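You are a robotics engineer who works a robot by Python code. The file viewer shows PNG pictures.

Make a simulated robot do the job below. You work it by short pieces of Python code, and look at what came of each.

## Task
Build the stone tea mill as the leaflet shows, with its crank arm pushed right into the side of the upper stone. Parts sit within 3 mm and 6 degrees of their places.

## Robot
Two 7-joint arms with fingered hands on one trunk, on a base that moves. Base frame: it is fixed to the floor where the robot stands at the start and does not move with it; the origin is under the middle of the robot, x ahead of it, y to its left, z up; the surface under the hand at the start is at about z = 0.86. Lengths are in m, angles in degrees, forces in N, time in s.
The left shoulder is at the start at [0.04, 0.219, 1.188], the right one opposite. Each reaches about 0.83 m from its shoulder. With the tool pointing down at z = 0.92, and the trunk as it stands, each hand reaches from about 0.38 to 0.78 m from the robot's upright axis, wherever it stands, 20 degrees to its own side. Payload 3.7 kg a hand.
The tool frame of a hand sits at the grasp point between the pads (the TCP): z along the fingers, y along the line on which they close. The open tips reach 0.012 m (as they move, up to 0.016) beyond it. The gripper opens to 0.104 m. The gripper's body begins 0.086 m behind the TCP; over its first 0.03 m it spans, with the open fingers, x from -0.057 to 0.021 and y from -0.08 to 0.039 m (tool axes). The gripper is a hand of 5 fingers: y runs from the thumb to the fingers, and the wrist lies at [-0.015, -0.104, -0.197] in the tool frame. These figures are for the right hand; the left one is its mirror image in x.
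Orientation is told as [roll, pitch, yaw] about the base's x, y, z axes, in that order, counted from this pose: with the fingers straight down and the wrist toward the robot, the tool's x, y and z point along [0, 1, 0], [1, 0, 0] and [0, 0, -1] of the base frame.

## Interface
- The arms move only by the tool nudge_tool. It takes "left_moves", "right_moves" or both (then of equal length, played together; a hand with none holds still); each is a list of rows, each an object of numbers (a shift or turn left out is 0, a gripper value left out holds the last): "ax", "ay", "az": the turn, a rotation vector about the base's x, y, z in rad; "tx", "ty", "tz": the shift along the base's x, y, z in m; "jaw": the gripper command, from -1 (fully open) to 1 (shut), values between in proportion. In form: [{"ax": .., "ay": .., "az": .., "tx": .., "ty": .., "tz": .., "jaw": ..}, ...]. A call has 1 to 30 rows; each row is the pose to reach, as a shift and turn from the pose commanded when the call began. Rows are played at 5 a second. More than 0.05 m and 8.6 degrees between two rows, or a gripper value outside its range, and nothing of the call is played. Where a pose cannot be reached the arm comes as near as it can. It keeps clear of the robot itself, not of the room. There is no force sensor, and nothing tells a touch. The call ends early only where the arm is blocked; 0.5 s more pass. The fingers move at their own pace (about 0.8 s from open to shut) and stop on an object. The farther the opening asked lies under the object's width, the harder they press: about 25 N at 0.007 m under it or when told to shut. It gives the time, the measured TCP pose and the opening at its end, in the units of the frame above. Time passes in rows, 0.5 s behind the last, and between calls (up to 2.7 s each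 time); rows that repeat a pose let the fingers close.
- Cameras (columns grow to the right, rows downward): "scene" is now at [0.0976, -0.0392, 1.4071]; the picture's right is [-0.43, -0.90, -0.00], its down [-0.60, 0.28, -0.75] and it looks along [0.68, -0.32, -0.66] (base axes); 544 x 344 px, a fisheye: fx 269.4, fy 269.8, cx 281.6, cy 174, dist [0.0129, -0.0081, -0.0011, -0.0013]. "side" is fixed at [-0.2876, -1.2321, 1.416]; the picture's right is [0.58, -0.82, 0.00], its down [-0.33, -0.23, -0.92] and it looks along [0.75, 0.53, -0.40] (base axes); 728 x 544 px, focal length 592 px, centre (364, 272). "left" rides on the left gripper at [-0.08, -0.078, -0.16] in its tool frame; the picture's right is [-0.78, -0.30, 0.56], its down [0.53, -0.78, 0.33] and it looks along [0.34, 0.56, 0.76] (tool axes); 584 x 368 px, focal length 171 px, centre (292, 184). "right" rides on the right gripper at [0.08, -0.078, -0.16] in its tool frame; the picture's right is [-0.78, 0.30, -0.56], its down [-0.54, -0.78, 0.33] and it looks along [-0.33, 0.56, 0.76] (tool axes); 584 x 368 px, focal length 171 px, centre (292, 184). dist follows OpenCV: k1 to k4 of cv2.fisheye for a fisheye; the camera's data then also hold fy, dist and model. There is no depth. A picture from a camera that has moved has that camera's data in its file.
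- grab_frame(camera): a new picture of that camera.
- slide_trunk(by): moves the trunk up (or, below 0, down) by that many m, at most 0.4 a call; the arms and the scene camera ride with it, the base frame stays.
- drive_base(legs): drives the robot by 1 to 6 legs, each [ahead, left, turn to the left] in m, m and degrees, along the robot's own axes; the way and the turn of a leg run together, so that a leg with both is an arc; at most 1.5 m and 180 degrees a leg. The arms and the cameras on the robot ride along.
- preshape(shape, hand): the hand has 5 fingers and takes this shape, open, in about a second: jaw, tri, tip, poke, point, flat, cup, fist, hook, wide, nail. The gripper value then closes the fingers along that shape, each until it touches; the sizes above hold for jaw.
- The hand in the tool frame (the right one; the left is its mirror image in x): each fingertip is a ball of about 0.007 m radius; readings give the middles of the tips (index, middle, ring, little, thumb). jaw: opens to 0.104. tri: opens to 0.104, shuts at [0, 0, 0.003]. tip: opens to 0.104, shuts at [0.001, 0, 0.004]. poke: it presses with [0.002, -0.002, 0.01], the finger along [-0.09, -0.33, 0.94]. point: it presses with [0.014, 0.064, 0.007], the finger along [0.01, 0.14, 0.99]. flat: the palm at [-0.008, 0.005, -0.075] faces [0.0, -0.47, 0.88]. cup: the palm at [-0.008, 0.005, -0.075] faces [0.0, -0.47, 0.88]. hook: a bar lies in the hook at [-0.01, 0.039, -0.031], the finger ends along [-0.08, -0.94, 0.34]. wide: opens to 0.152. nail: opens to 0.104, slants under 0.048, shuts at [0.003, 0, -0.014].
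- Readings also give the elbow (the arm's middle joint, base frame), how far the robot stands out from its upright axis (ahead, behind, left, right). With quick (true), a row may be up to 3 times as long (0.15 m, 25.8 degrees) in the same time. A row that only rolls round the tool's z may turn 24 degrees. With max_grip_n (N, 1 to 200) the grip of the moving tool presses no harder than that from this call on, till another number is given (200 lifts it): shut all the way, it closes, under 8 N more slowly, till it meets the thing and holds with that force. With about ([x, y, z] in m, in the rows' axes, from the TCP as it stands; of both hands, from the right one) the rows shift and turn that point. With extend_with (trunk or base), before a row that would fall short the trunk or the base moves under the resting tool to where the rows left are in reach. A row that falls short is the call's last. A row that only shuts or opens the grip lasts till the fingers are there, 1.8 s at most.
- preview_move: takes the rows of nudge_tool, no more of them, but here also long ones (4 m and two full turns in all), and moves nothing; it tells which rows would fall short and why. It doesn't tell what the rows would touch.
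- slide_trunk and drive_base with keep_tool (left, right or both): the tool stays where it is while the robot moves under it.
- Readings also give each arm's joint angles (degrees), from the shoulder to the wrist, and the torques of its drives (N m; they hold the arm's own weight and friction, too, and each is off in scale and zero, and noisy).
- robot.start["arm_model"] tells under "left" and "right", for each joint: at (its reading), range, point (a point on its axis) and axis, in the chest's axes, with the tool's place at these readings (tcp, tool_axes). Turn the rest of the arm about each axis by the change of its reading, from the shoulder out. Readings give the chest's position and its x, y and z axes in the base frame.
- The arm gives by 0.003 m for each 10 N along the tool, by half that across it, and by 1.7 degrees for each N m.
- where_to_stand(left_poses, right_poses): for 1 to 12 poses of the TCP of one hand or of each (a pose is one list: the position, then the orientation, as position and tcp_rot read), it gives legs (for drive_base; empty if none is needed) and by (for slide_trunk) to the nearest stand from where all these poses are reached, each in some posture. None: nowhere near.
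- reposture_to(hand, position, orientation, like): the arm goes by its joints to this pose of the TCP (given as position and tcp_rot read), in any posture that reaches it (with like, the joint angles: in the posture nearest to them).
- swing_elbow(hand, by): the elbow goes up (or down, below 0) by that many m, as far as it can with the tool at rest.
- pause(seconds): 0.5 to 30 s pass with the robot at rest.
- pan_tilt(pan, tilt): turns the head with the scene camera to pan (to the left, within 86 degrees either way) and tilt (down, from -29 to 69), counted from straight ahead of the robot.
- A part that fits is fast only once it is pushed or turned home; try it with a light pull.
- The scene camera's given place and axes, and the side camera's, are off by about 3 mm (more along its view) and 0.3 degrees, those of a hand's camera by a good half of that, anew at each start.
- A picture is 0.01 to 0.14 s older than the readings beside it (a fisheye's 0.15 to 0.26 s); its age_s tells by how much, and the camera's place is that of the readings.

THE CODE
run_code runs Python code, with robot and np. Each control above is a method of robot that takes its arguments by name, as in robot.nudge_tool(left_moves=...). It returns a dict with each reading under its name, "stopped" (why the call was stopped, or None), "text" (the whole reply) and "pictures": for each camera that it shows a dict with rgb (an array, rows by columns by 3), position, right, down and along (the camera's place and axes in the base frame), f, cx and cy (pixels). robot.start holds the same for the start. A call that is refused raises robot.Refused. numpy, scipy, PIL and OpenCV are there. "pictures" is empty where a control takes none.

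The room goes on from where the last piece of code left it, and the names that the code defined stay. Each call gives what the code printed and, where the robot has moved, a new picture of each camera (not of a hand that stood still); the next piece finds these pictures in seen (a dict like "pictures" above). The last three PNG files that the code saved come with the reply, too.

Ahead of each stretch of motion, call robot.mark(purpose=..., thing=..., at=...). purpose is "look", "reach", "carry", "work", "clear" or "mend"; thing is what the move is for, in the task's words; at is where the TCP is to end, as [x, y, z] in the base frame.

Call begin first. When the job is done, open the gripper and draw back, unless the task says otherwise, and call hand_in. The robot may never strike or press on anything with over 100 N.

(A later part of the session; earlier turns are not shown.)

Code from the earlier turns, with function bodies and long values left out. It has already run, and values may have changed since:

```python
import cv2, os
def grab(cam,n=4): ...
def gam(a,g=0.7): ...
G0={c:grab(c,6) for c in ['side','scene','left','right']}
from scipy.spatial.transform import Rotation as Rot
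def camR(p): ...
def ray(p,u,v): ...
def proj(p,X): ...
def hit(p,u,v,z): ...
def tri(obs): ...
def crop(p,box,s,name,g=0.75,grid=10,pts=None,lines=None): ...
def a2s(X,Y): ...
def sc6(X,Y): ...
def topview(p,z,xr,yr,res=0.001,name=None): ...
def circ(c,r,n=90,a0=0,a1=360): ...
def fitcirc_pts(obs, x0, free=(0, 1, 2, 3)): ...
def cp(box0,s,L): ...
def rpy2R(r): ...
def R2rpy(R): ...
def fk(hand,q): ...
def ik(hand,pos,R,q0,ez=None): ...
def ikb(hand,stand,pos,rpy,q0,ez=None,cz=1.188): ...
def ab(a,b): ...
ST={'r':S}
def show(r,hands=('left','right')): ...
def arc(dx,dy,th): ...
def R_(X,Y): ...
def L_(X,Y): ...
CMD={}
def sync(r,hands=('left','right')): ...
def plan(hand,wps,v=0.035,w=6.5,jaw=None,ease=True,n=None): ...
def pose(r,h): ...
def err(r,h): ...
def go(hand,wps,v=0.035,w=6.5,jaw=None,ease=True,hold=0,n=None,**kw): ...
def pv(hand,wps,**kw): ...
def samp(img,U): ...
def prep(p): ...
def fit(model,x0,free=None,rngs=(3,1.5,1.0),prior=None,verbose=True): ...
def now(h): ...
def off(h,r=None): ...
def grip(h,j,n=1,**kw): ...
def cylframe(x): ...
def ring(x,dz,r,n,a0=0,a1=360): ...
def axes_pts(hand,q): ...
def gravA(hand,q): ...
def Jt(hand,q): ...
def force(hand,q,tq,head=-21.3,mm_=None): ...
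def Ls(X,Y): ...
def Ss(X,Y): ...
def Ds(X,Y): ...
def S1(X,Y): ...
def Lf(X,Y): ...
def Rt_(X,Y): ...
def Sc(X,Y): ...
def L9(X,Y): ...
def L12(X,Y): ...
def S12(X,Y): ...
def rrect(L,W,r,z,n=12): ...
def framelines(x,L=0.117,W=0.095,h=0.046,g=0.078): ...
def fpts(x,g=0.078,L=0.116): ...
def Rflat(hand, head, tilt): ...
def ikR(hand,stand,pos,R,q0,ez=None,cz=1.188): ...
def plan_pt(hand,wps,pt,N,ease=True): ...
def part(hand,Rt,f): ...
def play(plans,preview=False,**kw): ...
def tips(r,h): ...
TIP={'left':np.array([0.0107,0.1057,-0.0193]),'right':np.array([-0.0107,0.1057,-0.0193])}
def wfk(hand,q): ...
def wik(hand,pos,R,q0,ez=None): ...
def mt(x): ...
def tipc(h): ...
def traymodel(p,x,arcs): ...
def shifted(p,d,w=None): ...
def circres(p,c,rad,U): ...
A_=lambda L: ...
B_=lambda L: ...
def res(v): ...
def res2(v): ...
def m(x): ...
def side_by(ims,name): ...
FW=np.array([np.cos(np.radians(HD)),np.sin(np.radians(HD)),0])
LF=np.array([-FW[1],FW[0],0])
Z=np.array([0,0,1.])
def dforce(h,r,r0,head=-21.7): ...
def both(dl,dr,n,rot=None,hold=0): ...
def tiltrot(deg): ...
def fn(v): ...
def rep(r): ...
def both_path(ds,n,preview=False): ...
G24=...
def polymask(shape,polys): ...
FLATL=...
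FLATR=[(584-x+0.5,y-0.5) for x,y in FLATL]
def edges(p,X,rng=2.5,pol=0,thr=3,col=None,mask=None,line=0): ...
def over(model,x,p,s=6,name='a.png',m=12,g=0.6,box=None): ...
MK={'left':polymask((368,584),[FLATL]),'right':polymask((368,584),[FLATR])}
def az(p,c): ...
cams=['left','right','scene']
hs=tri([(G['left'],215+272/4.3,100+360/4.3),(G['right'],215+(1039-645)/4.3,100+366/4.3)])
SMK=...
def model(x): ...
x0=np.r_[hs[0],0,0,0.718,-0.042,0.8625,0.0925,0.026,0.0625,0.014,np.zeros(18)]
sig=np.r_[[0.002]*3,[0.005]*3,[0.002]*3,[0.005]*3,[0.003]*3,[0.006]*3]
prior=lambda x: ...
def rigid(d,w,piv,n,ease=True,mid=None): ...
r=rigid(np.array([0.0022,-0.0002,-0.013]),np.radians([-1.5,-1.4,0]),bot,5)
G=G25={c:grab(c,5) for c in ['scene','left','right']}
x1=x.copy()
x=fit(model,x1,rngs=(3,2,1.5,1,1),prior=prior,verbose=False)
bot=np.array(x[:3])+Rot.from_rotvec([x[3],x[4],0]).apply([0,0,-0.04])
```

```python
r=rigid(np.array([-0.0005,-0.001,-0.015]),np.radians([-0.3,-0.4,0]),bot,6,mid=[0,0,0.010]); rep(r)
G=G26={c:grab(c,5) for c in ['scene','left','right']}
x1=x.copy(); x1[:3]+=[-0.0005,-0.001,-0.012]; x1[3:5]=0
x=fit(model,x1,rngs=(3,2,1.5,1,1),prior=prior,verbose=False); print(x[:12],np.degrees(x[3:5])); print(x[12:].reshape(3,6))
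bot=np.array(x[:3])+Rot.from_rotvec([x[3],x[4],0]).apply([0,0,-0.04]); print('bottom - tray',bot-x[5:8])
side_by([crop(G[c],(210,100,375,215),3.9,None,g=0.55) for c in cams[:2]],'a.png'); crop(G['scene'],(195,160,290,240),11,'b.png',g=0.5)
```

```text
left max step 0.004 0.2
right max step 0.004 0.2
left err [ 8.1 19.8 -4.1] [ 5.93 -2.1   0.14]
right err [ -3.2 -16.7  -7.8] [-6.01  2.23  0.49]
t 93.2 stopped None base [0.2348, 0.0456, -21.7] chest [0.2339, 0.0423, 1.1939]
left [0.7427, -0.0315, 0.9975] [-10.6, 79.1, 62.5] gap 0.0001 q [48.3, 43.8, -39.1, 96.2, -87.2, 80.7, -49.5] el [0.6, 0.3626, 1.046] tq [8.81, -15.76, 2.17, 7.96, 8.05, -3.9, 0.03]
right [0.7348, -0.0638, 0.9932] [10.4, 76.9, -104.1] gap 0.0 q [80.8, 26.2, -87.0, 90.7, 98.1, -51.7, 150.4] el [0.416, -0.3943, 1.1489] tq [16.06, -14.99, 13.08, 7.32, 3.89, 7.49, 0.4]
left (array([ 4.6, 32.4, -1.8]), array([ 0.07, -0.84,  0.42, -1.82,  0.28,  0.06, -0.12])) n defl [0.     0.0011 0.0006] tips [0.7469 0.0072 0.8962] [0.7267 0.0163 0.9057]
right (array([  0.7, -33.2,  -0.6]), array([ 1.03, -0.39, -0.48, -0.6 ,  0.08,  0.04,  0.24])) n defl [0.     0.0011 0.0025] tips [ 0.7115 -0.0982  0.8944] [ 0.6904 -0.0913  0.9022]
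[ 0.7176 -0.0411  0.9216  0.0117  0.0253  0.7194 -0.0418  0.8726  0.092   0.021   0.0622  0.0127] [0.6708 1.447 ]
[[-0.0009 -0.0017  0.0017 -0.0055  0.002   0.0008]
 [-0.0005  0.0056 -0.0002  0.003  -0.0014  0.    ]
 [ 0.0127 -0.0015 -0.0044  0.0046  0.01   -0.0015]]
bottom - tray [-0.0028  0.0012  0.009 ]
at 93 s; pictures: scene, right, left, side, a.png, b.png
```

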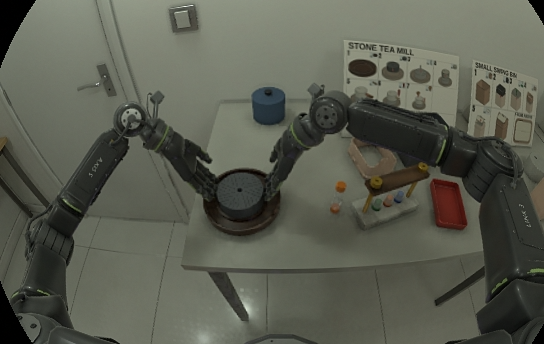

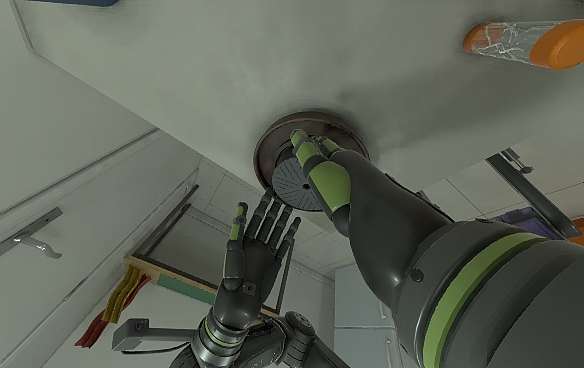

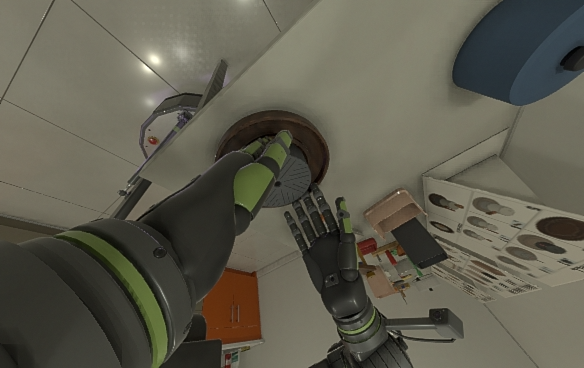

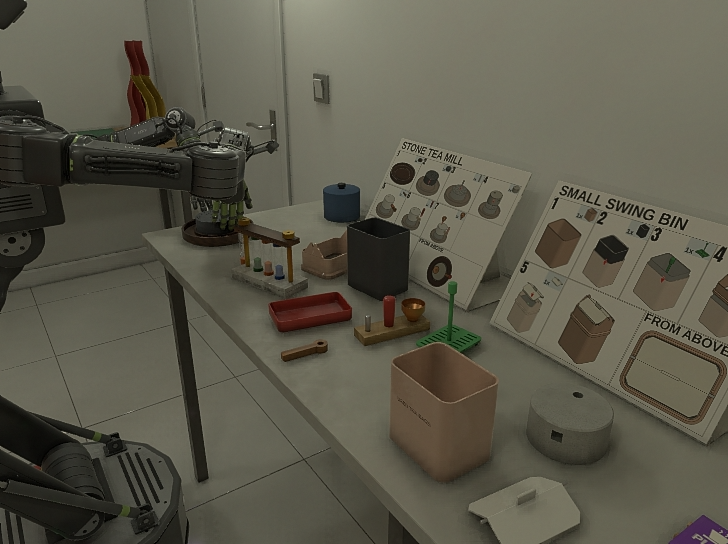

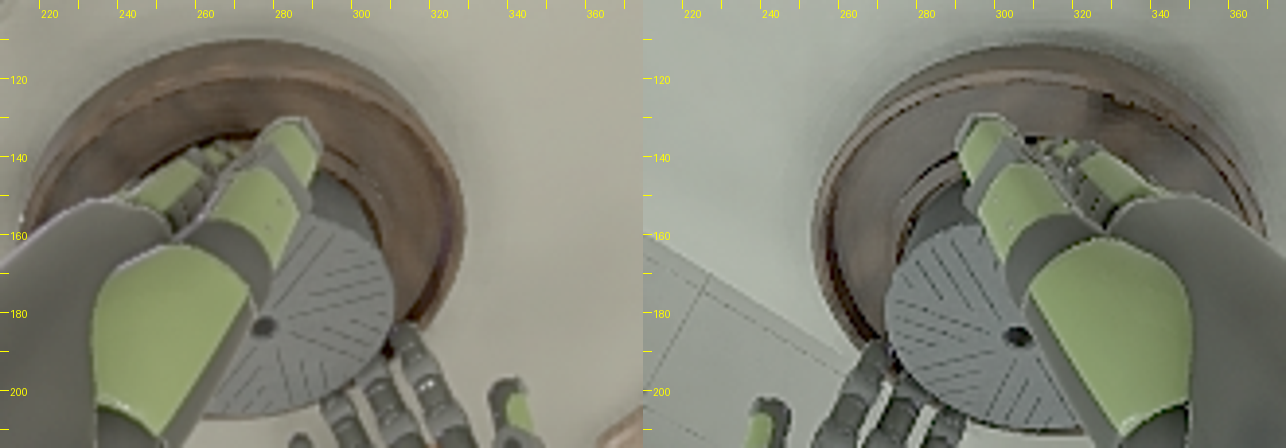

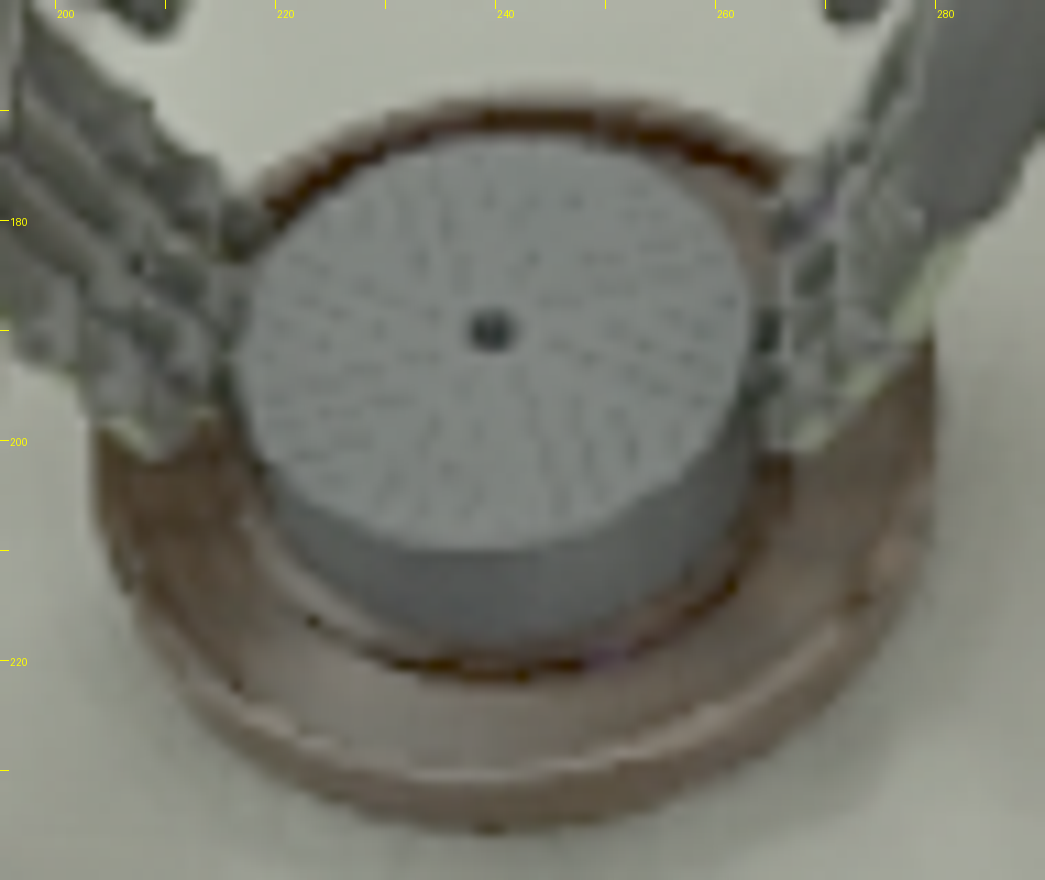

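```python
robot.mark(purpose='clear',thing='lower stone',at=[0.735,-0.09,1.06])
r=both(0.038*LF-0.001*Z,-0.038*LF-0.001*Z,7,rot=tiltrot(-7.5)); rep(r)
pl={'left':plan_pt('left',[(tipc('left')+0.025*Z+0.004*LF,None,1),(tipc('left')+0.04*Z+0.05*LF-0.02*FW,None,1)],TIP['left'],7),
    'right':plan_pt('right',[(tipc('right')+0.025*Z-0.004*LF,None,1),(tipc('right')+0.085*Z-0.04*LF,None,1)],TIP['right'],7)}
if not r['stopped']:
    r=play(pl)
    G=G27={c:grab(c,5) for c in ['scene','left','right']}
    side_by([crop(G['left'],(200,110,360,250),4,None,g=0.55),crop(G['right'],(220,100,380,240),4,None,g=0.55)],'a.png'); crop(G['scene'],(195,160,290,240),11,'b.png',g=0.5)
```

```text
left max step 0.005 1.4
right max step 0.005 1.4
left err [3.1 5.5 0.2] [ 0.81 -0.56  0.04]
right err [ 0.3 -2.7 -1.2] [-1.07  0.35  0.26]
t 95.1 stopped None base [0.2348, 0.0456, -21.7] chest [0.2368, 0.0419, 1.1929]
left [0.7466, -0.0229, 0.9964] [-11.2, 76.9, 61.8] gap 0.0001 q [48.5, 44.4, -38.7, 96.8, -88.5, 82.3, -49.4] el [0.5993, 0.3614, 1.052] tq [8.89, 1.16, 4.29, 3.3, 2.47, -0.93, -0.18]
right [0.7294, -0.073, 0.9939] [9.5, 74.7, -105.2] gap 0.0 q [83.0, 27.2, -88.8, 92.1, 97.8, -52.5, 152.3] el [0.4173, -0.3972, 1.1613] tq [14.93, -1.07, 8.41, 2.44, 1.13, 1.81, 0.12]
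left (array([ 2.3,  5.6, -2.8]), array([-0.96,  1.61,  0.07, -0.29,  0.23, -0.08, -0.15])) n defl [0.     0.0139 0.0025] tips [0.7484 0.0086 0.9036] [0.7324 0.0258 0.9056]
right (array([ 1.4, -5.7, -1.4]), array([-0.12, -0.05,  0.07, -0.12,  0.06, -0.02, -0.1 ])) n defl [0.     0.0137 0.012 ] tips [ 0.7079 -0.1     0.9041] [ 0.6894 -0.0971  0.9113]
left max step 0.019 0.0
right max step 0.025 0.0
left err [-2.1  1.4 -1.1] [ 0.06 -0.06  0.05]
right err [0.1 0.2 0.8] [ 0.21  0.1  -0.15]
t 97.7 stopped None base [0.2348, 0.0456, -21.7] chest [0.2351, 0.0433, 1.195]
left [0.7406, 0.0269, 1.0351] [-10.8, 77.8, 62.2] gap 0.0001 q [47.6, 52.3, -33.5, 100.5, -80.8, 85.5, -50.4] el [0.5883, 0.4031, 1.0729] tq [8.19, 7.62, 4.11, 1.47, 0.65, -0.3, -0.09]
right [0.7149, -0.1074, 1.0809] [9.1, 76.0, -106.0] gap 0.0 q [89.6, 33.5, -83.1, 95.3, 106.0, -60.5, 151.1] el [0.3875, -0.4244, 1.1978] tq [14.79, 2.34, 6.79, 0.33, 0.21, 0.61, 0.11]
at 98 s; pictures: scene, right, left, side, a.png, b.png
```

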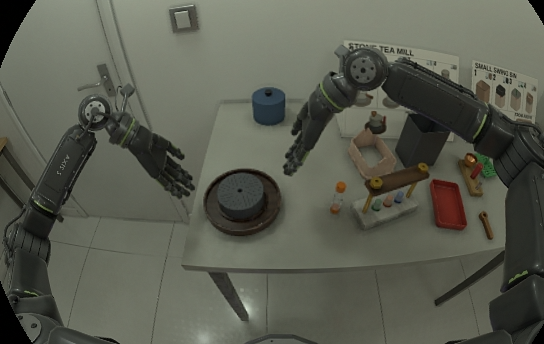

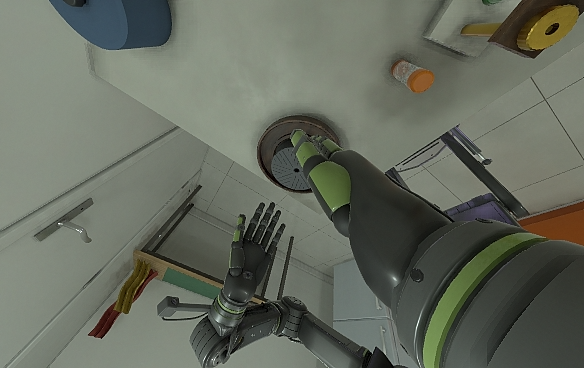

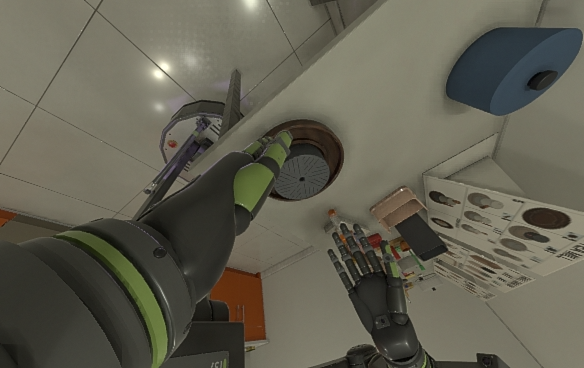

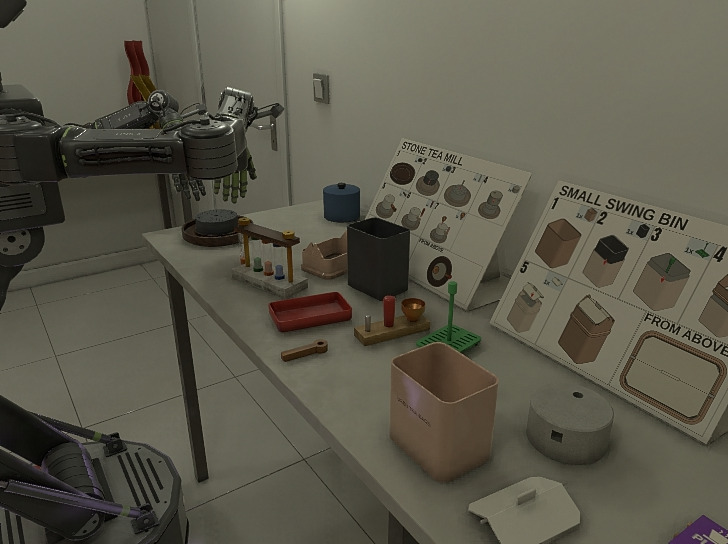

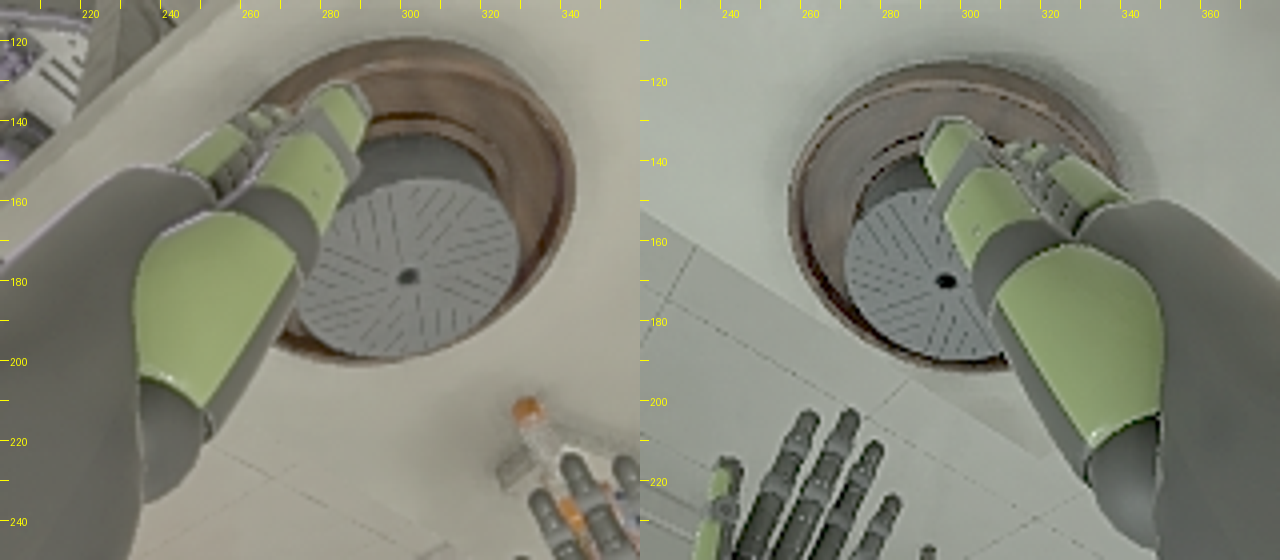

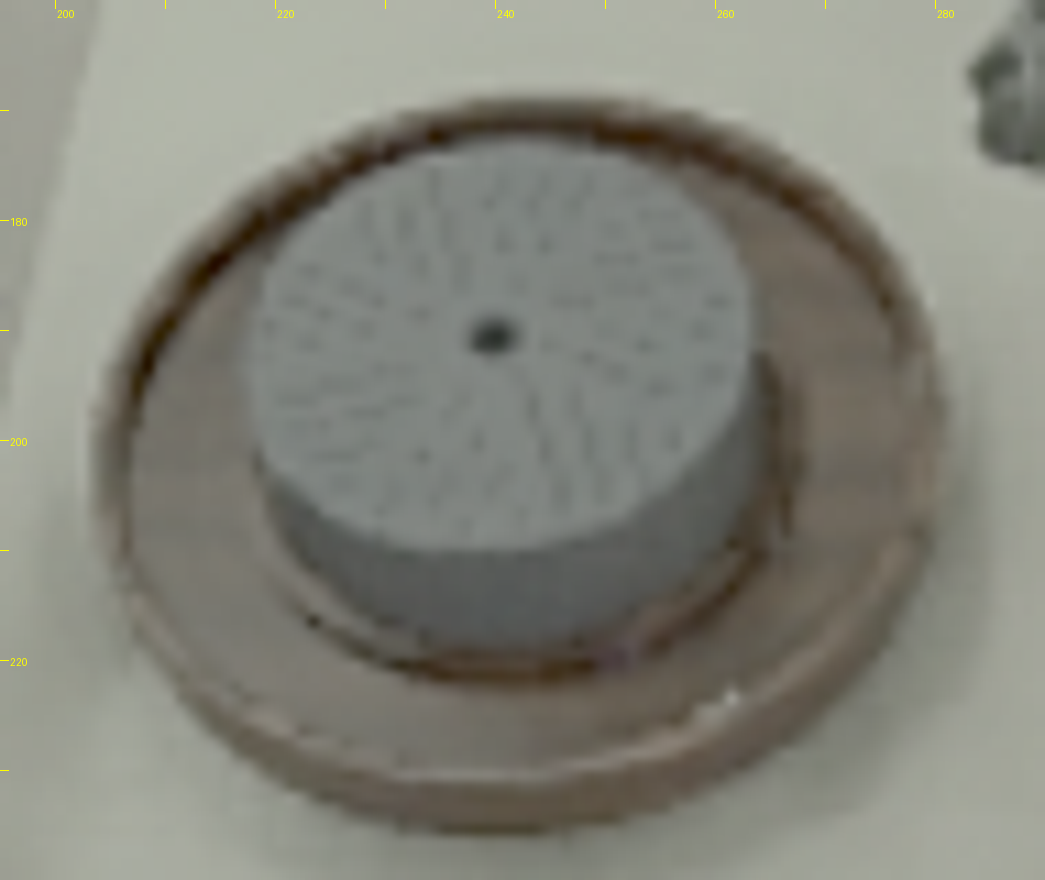

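```python
def model2(x):
    out=[]
    for k,c in enumerate(cams):
        p=shifted(G[c],x[12+6*k:15+6*k],x[15+6*k:18+6*k]); a=az(G[c],(0.718,-0.042)); o=dict(mask=MK.get(c))
        tc=lambda h:[x[5],x[6],x[7]+h]
        out+=[(p,ring(x,0,0.054,100),o),(p,circ(tc(0),x[8],50,a-55,a+55),o),(p,circ(tc(x[9]),x[8],70,a+85,a+275),o),(p,circ(tc(x[11]),x[10],30,a-45,a+45),dict(mask=o['mask'],line=-1))]
    return out
hs=tri([(G['left'],200+408/4,110+276/4),(G['right'],220+(947-640)/4,100+281/4)]); print(hs)
x1=np.r_[hs[0],0,0,0.718,-0.042,0.866,0.0925,0.021,0.0625,0.012,np.zeros(18)]
prior2=lambda x:np.r_[x[12:]/sig*0.25,(x[8]-0.0925)/0.001*0.25,(x[9]-0.021)/0.003*0.25,(x[11]-0.013)/0.003*0.25]
x=fit(model2,x1,rngs=(3,2,1.5,1,1),prior=prior2,verbose=False); print(x[:12],np.degrees(x[3:5])); print(x[12:].reshape(3,6)); print('top - tray',x[:3]-x[5:8])
side_by([over(model2,x,G[c],5,None,m=4) for c in ('left','right','scene')],'a.png')
s=G['scene']; crop(s,(335,115,415,190),12,'b.png',g=0.6,pts=[(0.789,-0.436,0.9405),(0.675,-0.407,0.9405)])
```

```text
(array([ 0.7152, -0.0413,  0.9115]), array([-0.1 ,  0.1 , -0.11, -0.11]))
[ 0.7157 -0.0417  0.9174 -0.004   0.0014  0.7171 -0.0426  0.8686  0.0935  0.0195  0.0633  0.0126] [-0.2311  0.0815]
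[[-0.002  -0.0037  0.003   0.0052 -0.0023  0.0002]
 [ 0.0004  0.0057 -0.0007 -0.0051  0.0003 -0.0008]
 [ 0.0033 -0.0003 -0.0037  0.0018  0.0062 -0.0001]]
top - tray [-0.0014  0.0009  0.0488]
at 98 s; pictures: a.png, b.png
```

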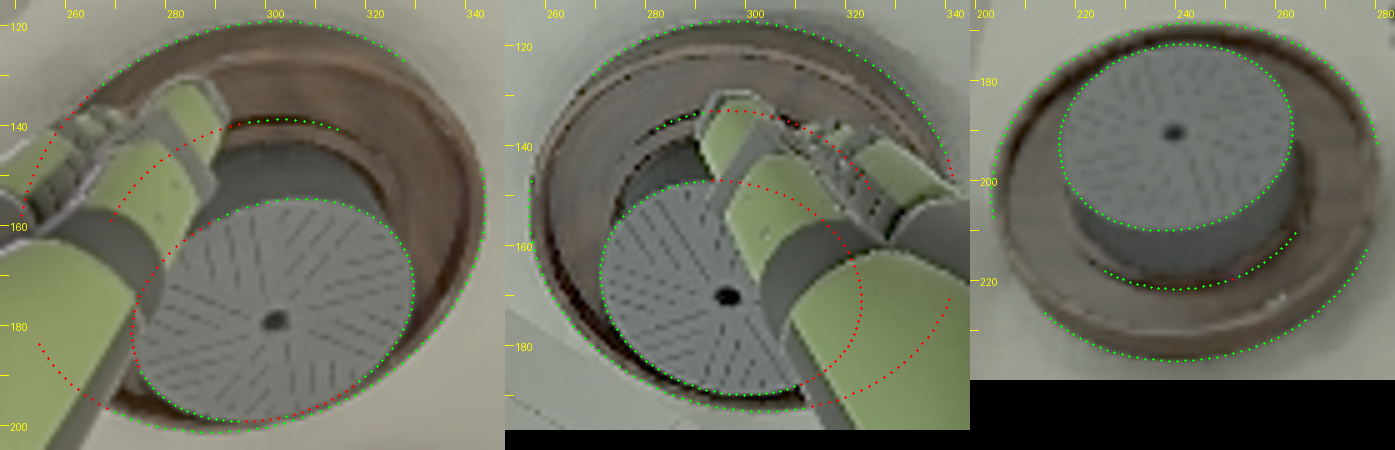

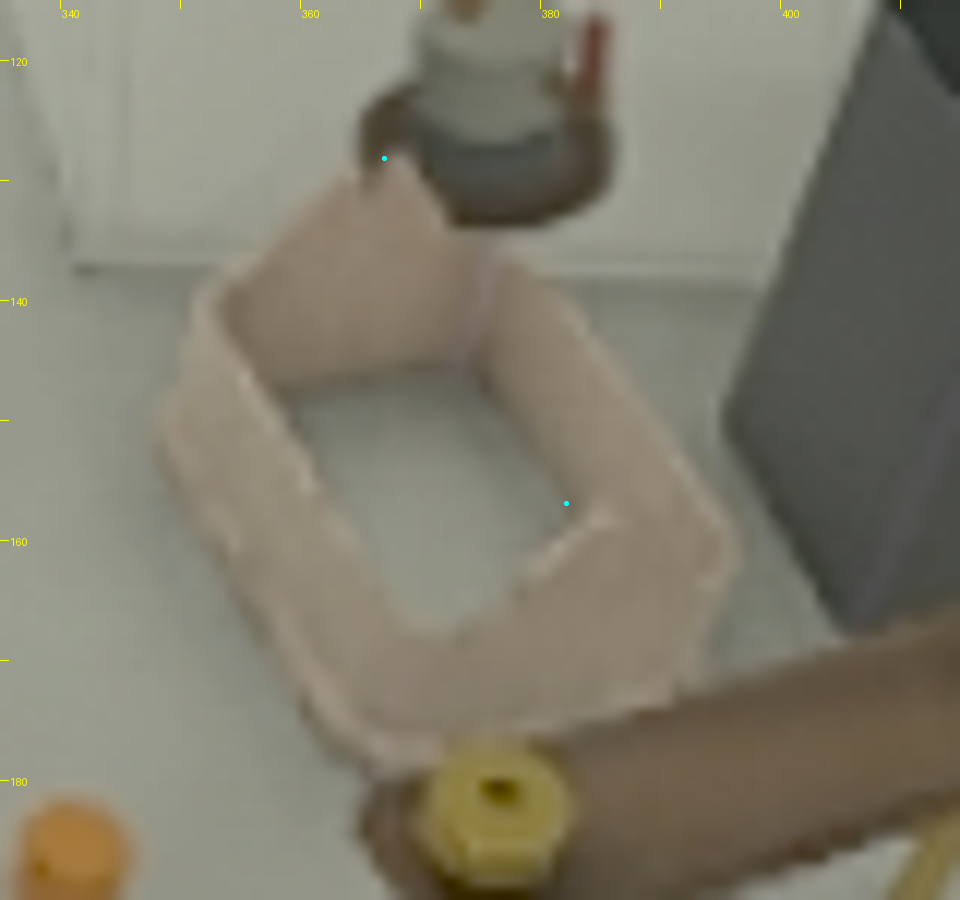

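```python
robot.mark(purpose='mend',thing='pink frame, back to its place',at=[0.787,-0.432,0.922])
r=robot.preshape(shape='tri',hand='right'); ST['r']=r
Rg=rpy2R([0,0,-12])
pl={'right':plan_pt('right',[((0.735,-0.27,1.085),part('right',Rg,0.5),1),((0.775,-0.405,1.03),part('right',Rg,0.94),0.95),((0.787,-0.432,0.975),Rg,0.35)],np.zeros(3),20)}
for i,r_ in enumerate(pl['right'][0]): r_['jaw']=float(min(0.25,-1+1.25*(i+1)/10))
if play(pl,preview=True):
    r=play(pl); print(r['right_fingertips'])
    r28=grab('right',3); crop(r28,(170,150,370,368),5,'a.png',g=0.6,pts=[(0.787,-0.432,0.939),(0.671,-0.409,0.939)])
```

```text
right max step 0.023 8.1
every row is in reach
right fingertips at the last pose, as now bent (base frame): [[0.846, -0.435, 0.972], [0.845, -0.452, 0.971], [0.776, -0.455, 1.025], [0.77, -0.466, 1.031], [0.736, -0.414, 0.972]]
right err [-0.7 -0.2  0.9] [ 0.16  0.27 -0.  ]
t 103.2 stopped None base [0.2348, 0.0456, -21.7] chest [0.2345, 0.0433, 1.1941]
right [0.7863, -0.4322, 0.9759] [0.1, 0.3, -12.0] gap 0.0398 q [88.2, 34.5, -90.5, 60.2, 77.2, -52.8, 20.8] el [0.387, -0.4256, 1.1867] tq [18.0, 2.78, 5.74, 0.5, -0.33, 0.82, 0.14]
[[0.0087, 0.0258, 0.0035], [-0.0089, 0.026, 0.0026], [-0.0252, -0.0063, -0.0552], [-0.0363, -0.0079, -0.0613], [-0.0004, -0.027, 0.0031]]
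at 103 s; pictures: scene, right, side, a.png
```

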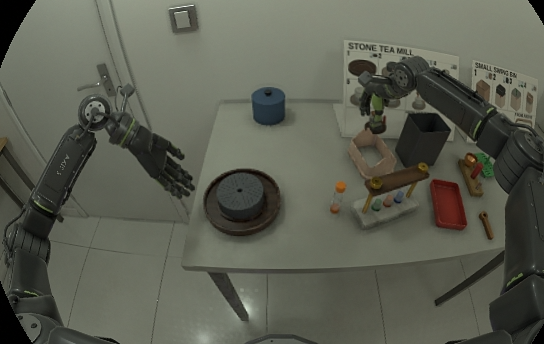

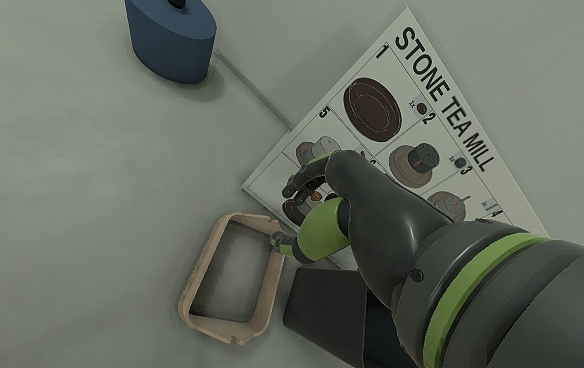

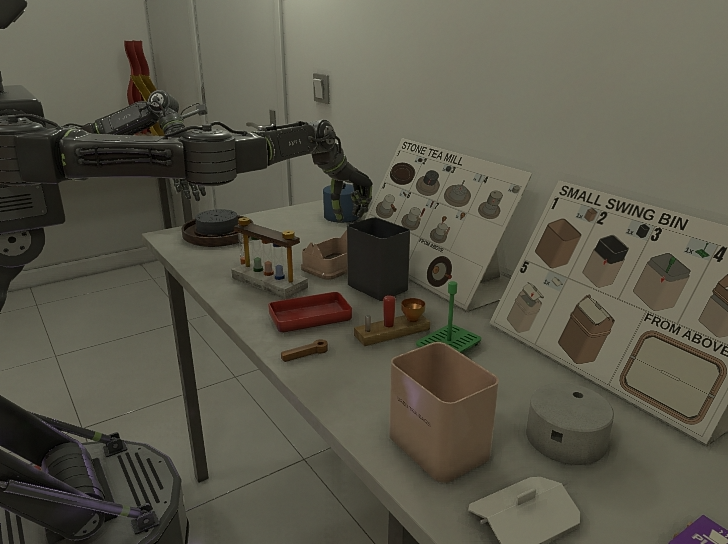

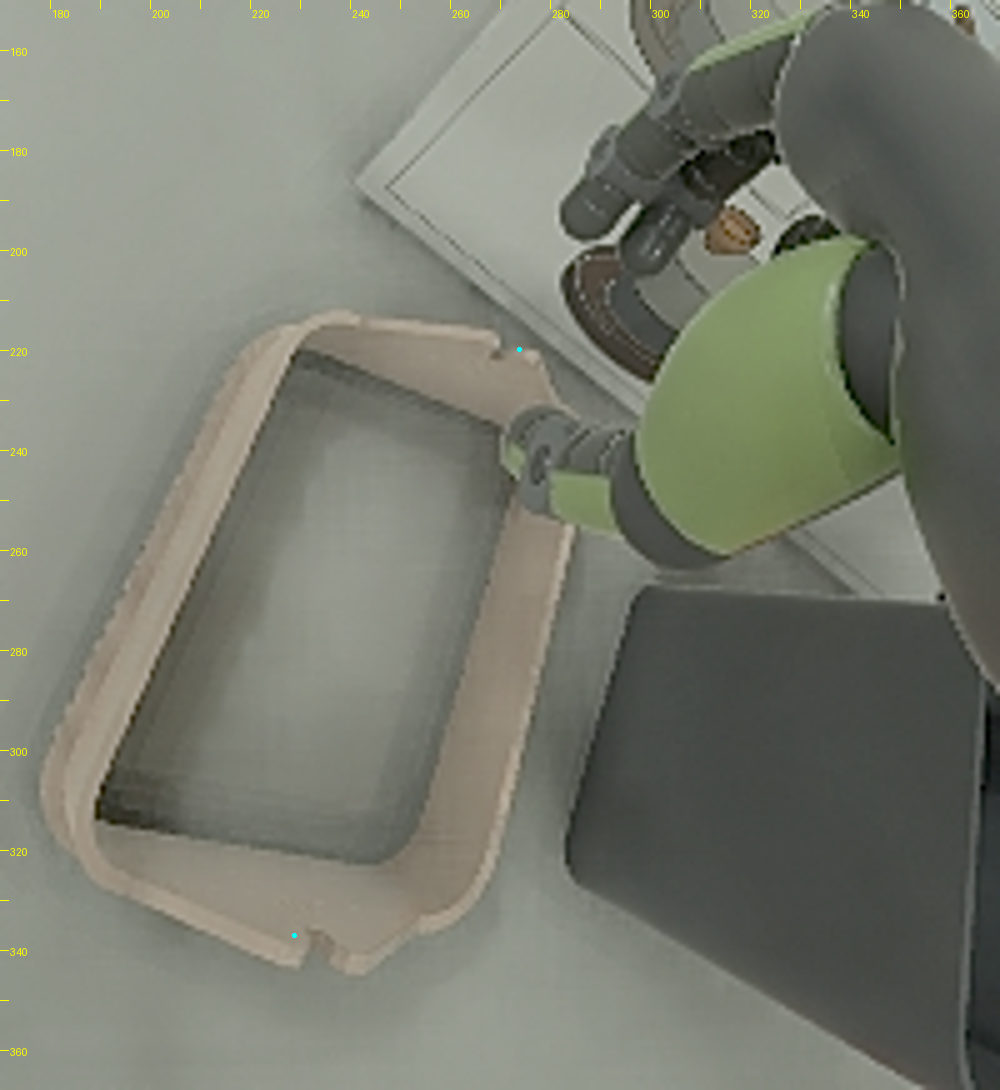

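```python
fnr=hit(r28,272.5,218.5,0.939); nnr=hit(r28,235,343,0.939); hd=np.degrees(np.arctan2(*(fnr-nnr)[[1,0]])); print(fnr,nnr,hd,np.linalg.norm(fnr-nnr))
g=np.array([fnr[0],fnr[1],0.921])
r=go('right',[(g+[0,0,0.025],(0,0,hd)),(g,(0,0,hd))],v=0.015)
r=grip('right',1.0,max_grip_n=200)
if r['right_finger_gap']<0.006:
    home=np.array([0.7959,-0.2628,0.921])
    r=go('right',[(g+[0,0.004,0.02],None),((g+home)/2+[0,0,0.025],None),(home+[0,-0.006,0.018],(0,0,-9.3)),(home+[0,0,0.0005],(0,0,-9.3))],v=0.016)
    a=grab('right',3); crop(a,(150,150,370,368),4.5,'a.png',g=0.6,lines=framelines([0.7385,-0.2534,0.863,0,0,-9.3],W=0.09))
```

```text
[ 0.7881 -0.4298  0.939 ] [ 0.6667 -0.416   0.939 ] -6.466212634412171 0.12221268461430244
rows 6 err mm/deg [-0.4 -0.3 -1.1] [-0.09  0.11  0.07]
t 104.6 stopped None base [0.2348, 0.0456, -21.7] chest [0.2345, 0.0432, 1.1941]
right [0.7877, -0.4301, 0.9199] [-0.1, 0.1, -6.4] gap 0.0398 q [81.6, 33.1, -88.7, 56.0, 79.1, -46.8, 11.3] el [0.3887, -0.4218, 1.1527] tq [17.58, 3.29, 5.61, 0.61, -0.18, 0.94, 0.13]
err [-0.3 -0.1  0.9] [-0.09  0.11  0.07]
t 107.4 stopped None base [0.2348, 0.0456, -21.7] chest [0.2345, 0.0432, 1.1941]
right [0.7878, -0.4299, 0.9219] [-0.1, 0.1, -6.4] gap 0.0 q [81.7, 33.2, -88.8, 56.4, 78.9, -46.8, 11.6] el [0.385, -0.4226, 1.1547] tq [17.93, 3.17, 5.55, 0.67, -0.16, 0.75, 0.14]
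[[0.0121, 0.0026, 0.003], [-0.0101, 0.0064, 0.0034], [-0.0251, -0.0072, -0.0628], [-0.0358, -0.0073, -0.069], [-0.0017, -0.0072, 0.0025]]
rows 15 err mm/deg [-0.1  1.1 -0.3] [-0.07  0.21  0.3 ]
t 111.0 stopped None base [0.2348, 0.0456, -21.7] chest [0.2352, 0.042, 1.19]
right [0.7958, -0.2617, 0.9212] [-0.1, 0.2, -9.0] gap 0.0001 q [85.8, 23.9, -96.3, 74.7, 60.6, -54.3, 49.8] el [0.426, -0.3846, 1.1674] tq [16.93, 2.23, 6.53, -0.16, -0.49, 0.68, 0.07]
at 111 s; pictures: scene, right, side, a.png
```

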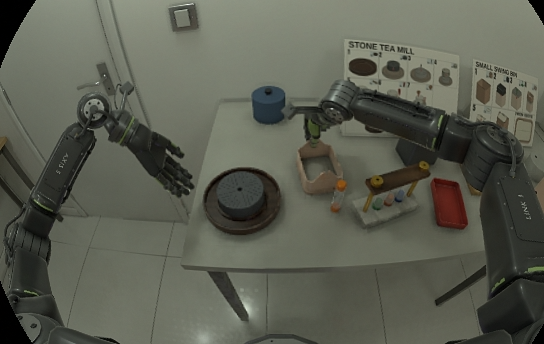

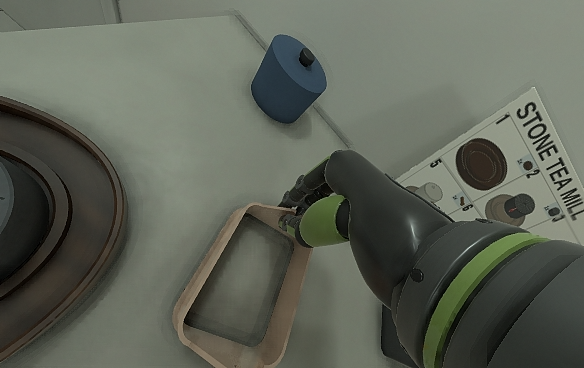

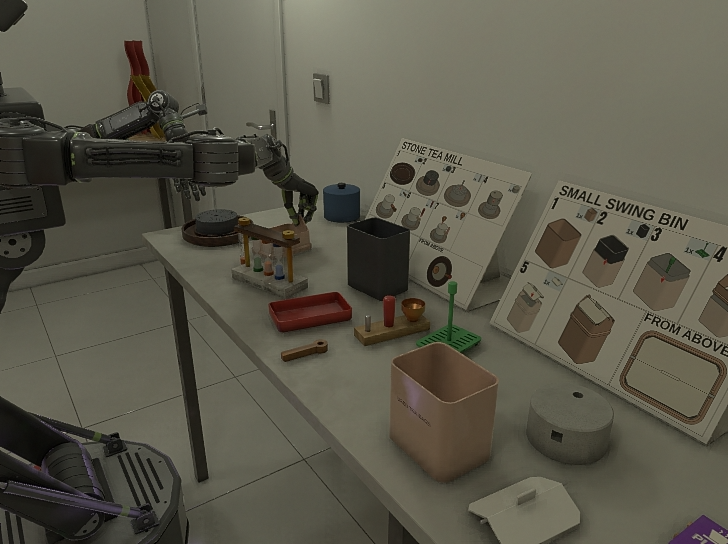

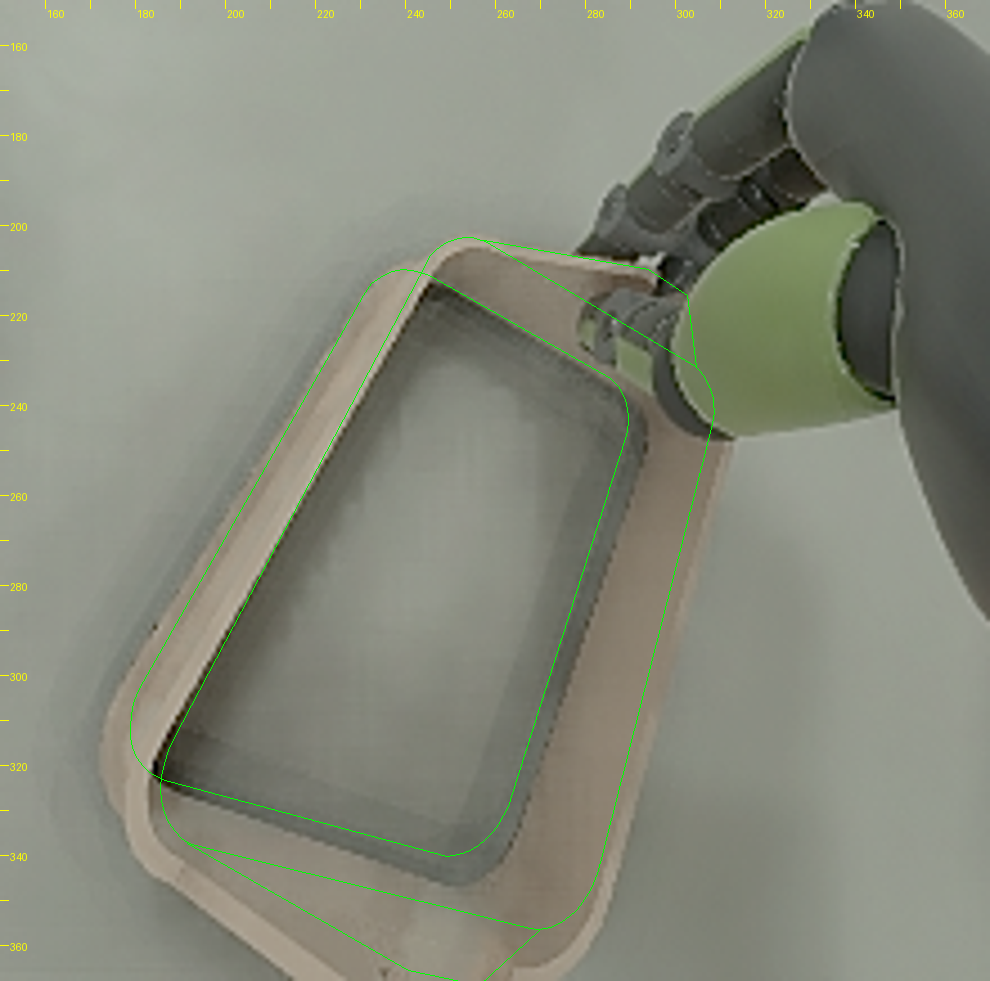

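```python
robot.mark(purpose='clear',thing='pink frame',at=[0.79,-0.27,0.98])
r=grip('right',0.4)
robot.mark(purpose='reach',thing='steel pin',at=[0.4968,-0.6867,0.905])
p0=CMD['right'][0].copy(); PIN=np.array([0.4968,-0.6867,0.91])
wps=[(p0+[0,0,0.05],None),((0.735,-0.36,1.05),(0,0,-24)),((0.60,-0.56,1.055),(0,0,-60)),((0.505,-0.675,1.0),(0,0,-88)),(PIN+[0,0,0.04],(0,0,-92))]
x=pv('right',wps)
if 'every row is in reach' in x['text']:
    r=go('right',wps,jaw=0.4); print(r['right_fingertips'])
    r29=grab('right',6); crop(r29,(190,130,370,290),6.5,'a.png',g=0.6,pts=[PIN,(0.4972,-0.6866,0.879),(0.5338,-0.7082,0.9391),*tips(r,'right')[[0,1,4]]])
    d29=grab('side',6); side_by([crop(G0['side'],(230,200,330,270),6,None),crop(d29,(230,200,330,270),6,None)],'b.png')
```

```text
err [0.  1.1 0. ] [-0.08  0.11  0.3 ]
t 112.5 stopped None base [0.2348, 0.0456, -21.7] chest [0.2353, 0.042, 1.19]
right [0.7959, -0.2617, 0.9215] [-0.1, 0.1, -9.0] gap 0.0314 q [85.8, 23.8, -96.3, 74.7, 60.5, -54.3, 49.8] el [0.4269, -0.3866, 1.1687] tq [17.17, 2.0, 6.42, 0.09, -0.49, 0.59, 0.12]
[[0.0087, 0.022, 0.0036], [-0.0088, 0.0231, 0.0043], [-0.0252, -0.0077, -0.0576], [-0.0367, -0.0076, -0.0633], [0.0004, -0.0234, 0.0025]]
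21 every row is in reach
right fingertips at the last pose, as now bent (base frame): [[0.505, -0.709, 0.946], [0.487, -0.709, 0.946], [0.472, -0.679, 1.007], [0.46, -0.677, 1.013], [0.498, -0.663, 0.947]]
rows 21 err mm/deg [ 0.7  1.2 -0.9] [0.3  0.09 0.2 ]
t 117.8 stopped None base [0.2348, 0.0456, -21.7] chest [0.2337, 0.0407, 1.1936]
right [0.4975, -0.6855, 0.9491] [-0.1, 0.3, -91.8] gap 0.0315 q [90.7, 69.1, -99.7, 77.0, 55.1, -75.9, 85.9] el [0.2101, -0.4946, 1.1904] tq [11.9, 1.75, 6.17, -0.24, -0.82, 0.06, 0.15]
[[0.0087, 0.022, 0.0036], [-0.0088, 0.0231, 0.0043], [-0.0251, -0.0075, -0.0563], [-0.0359, -0.0072, -0.0618], [0.0004, -0.0234, 0.0025]]
at 118 s; pictures: scene, right, side, a.png, b.png
```

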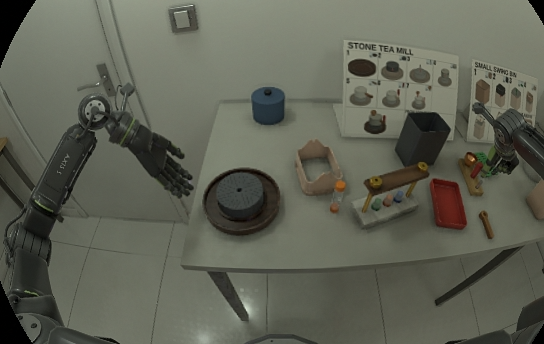

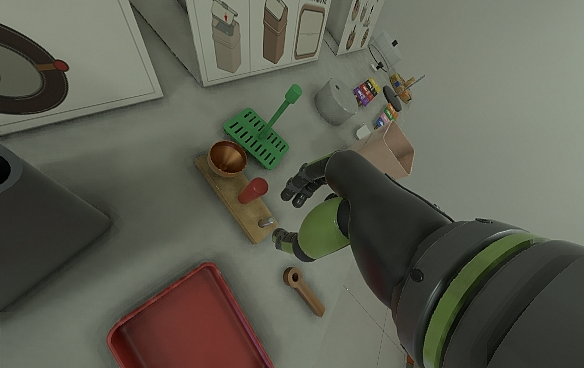

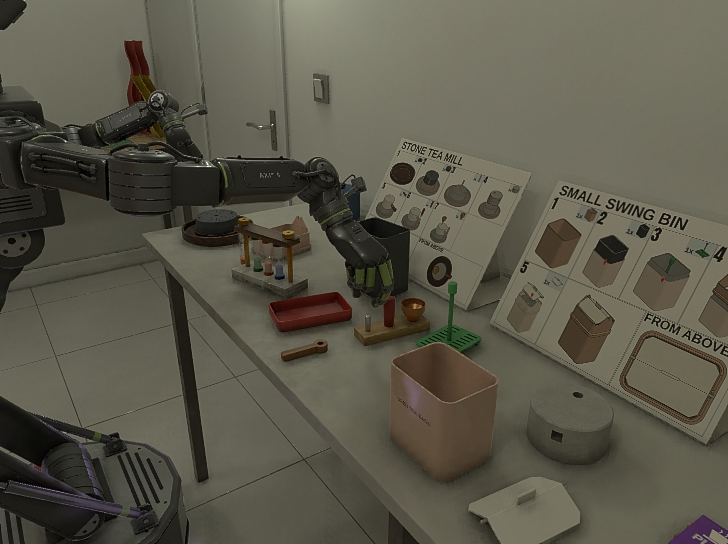

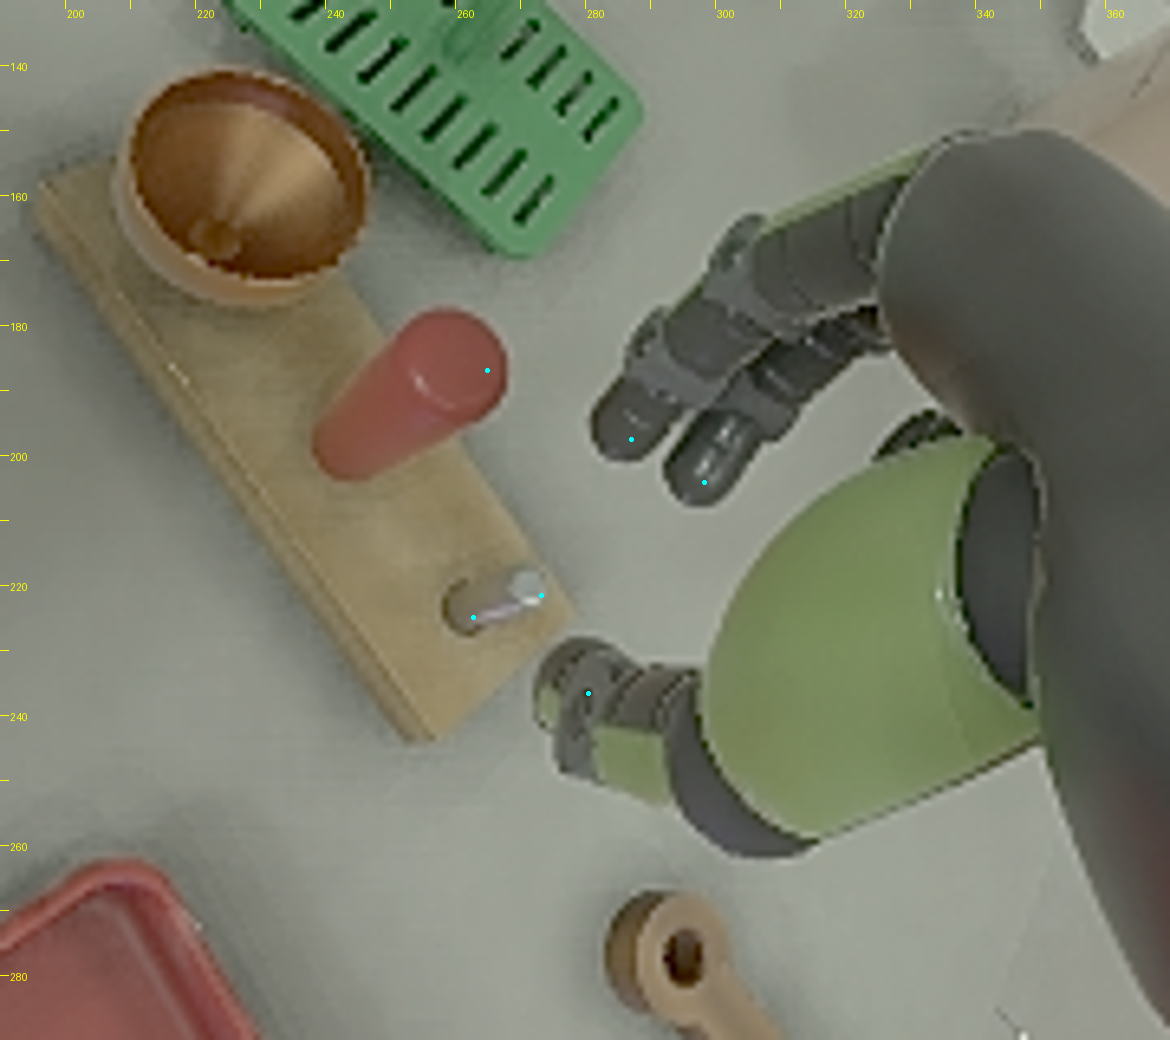

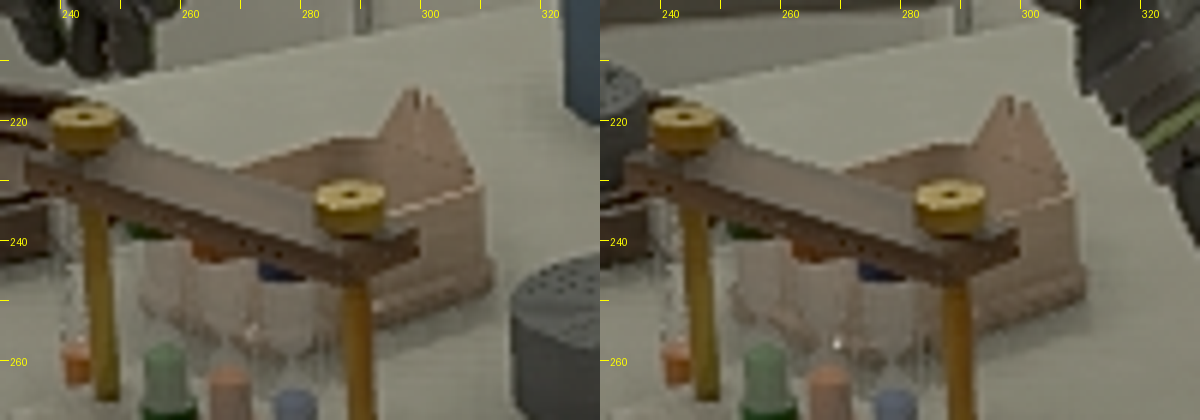

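```python
r=go('right',[(PIN+[0,-0.0005,0.012],None),(PIN+[0,-0.0005,-0.0045],None)],v=0.012)
r30=grab('right',6); d30=grab('side',8)
crop(r30,(245,170,335,260),12,'a.png',g=0.6,pts=[PIN,(0.4972,-0.6866,0.879),*tips(r,'right')[[0,1,4]]])
crop(d30,(335,280,415,345),14,'b.png',g=0.55,pts=[PIN,(0.4972,-0.6866,0.879),*tips(r,'right')[[0,1,4]]])
print(r['right_fingertips'])
```

```text
rows 6 err mm/deg [-0.4 -0.  -0.7] [0.3  0.09 0.2 ]
t 119.5 stopped None base [0.2348, 0.0456, -21.7] chest [0.2337, 0.0407, 1.1936]
right [0.4964, -0.6872, 0.9048] [-0.1, 0.3, -91.8] gap 0.0315 q [85.2, 67.8, -100.3, 74.9, 53.9, -70.7, 89.1] el [0.2156, -0.4897, 1.18] tq [11.32, 3.69, 5.8, -0.08, -0.84, -0.01, 0.16]
[[0.0087, 0.022, 0.0036], [-0.0088, 0.0231, 0.0043], [-0.0251, -0.0075, -0.0563], [-0.0359, -0.0072, -0.0618], [0.0004, -0.0234, 0.0025]]
at 119 s; pictures: scene, right, side, a.png, b.png
```

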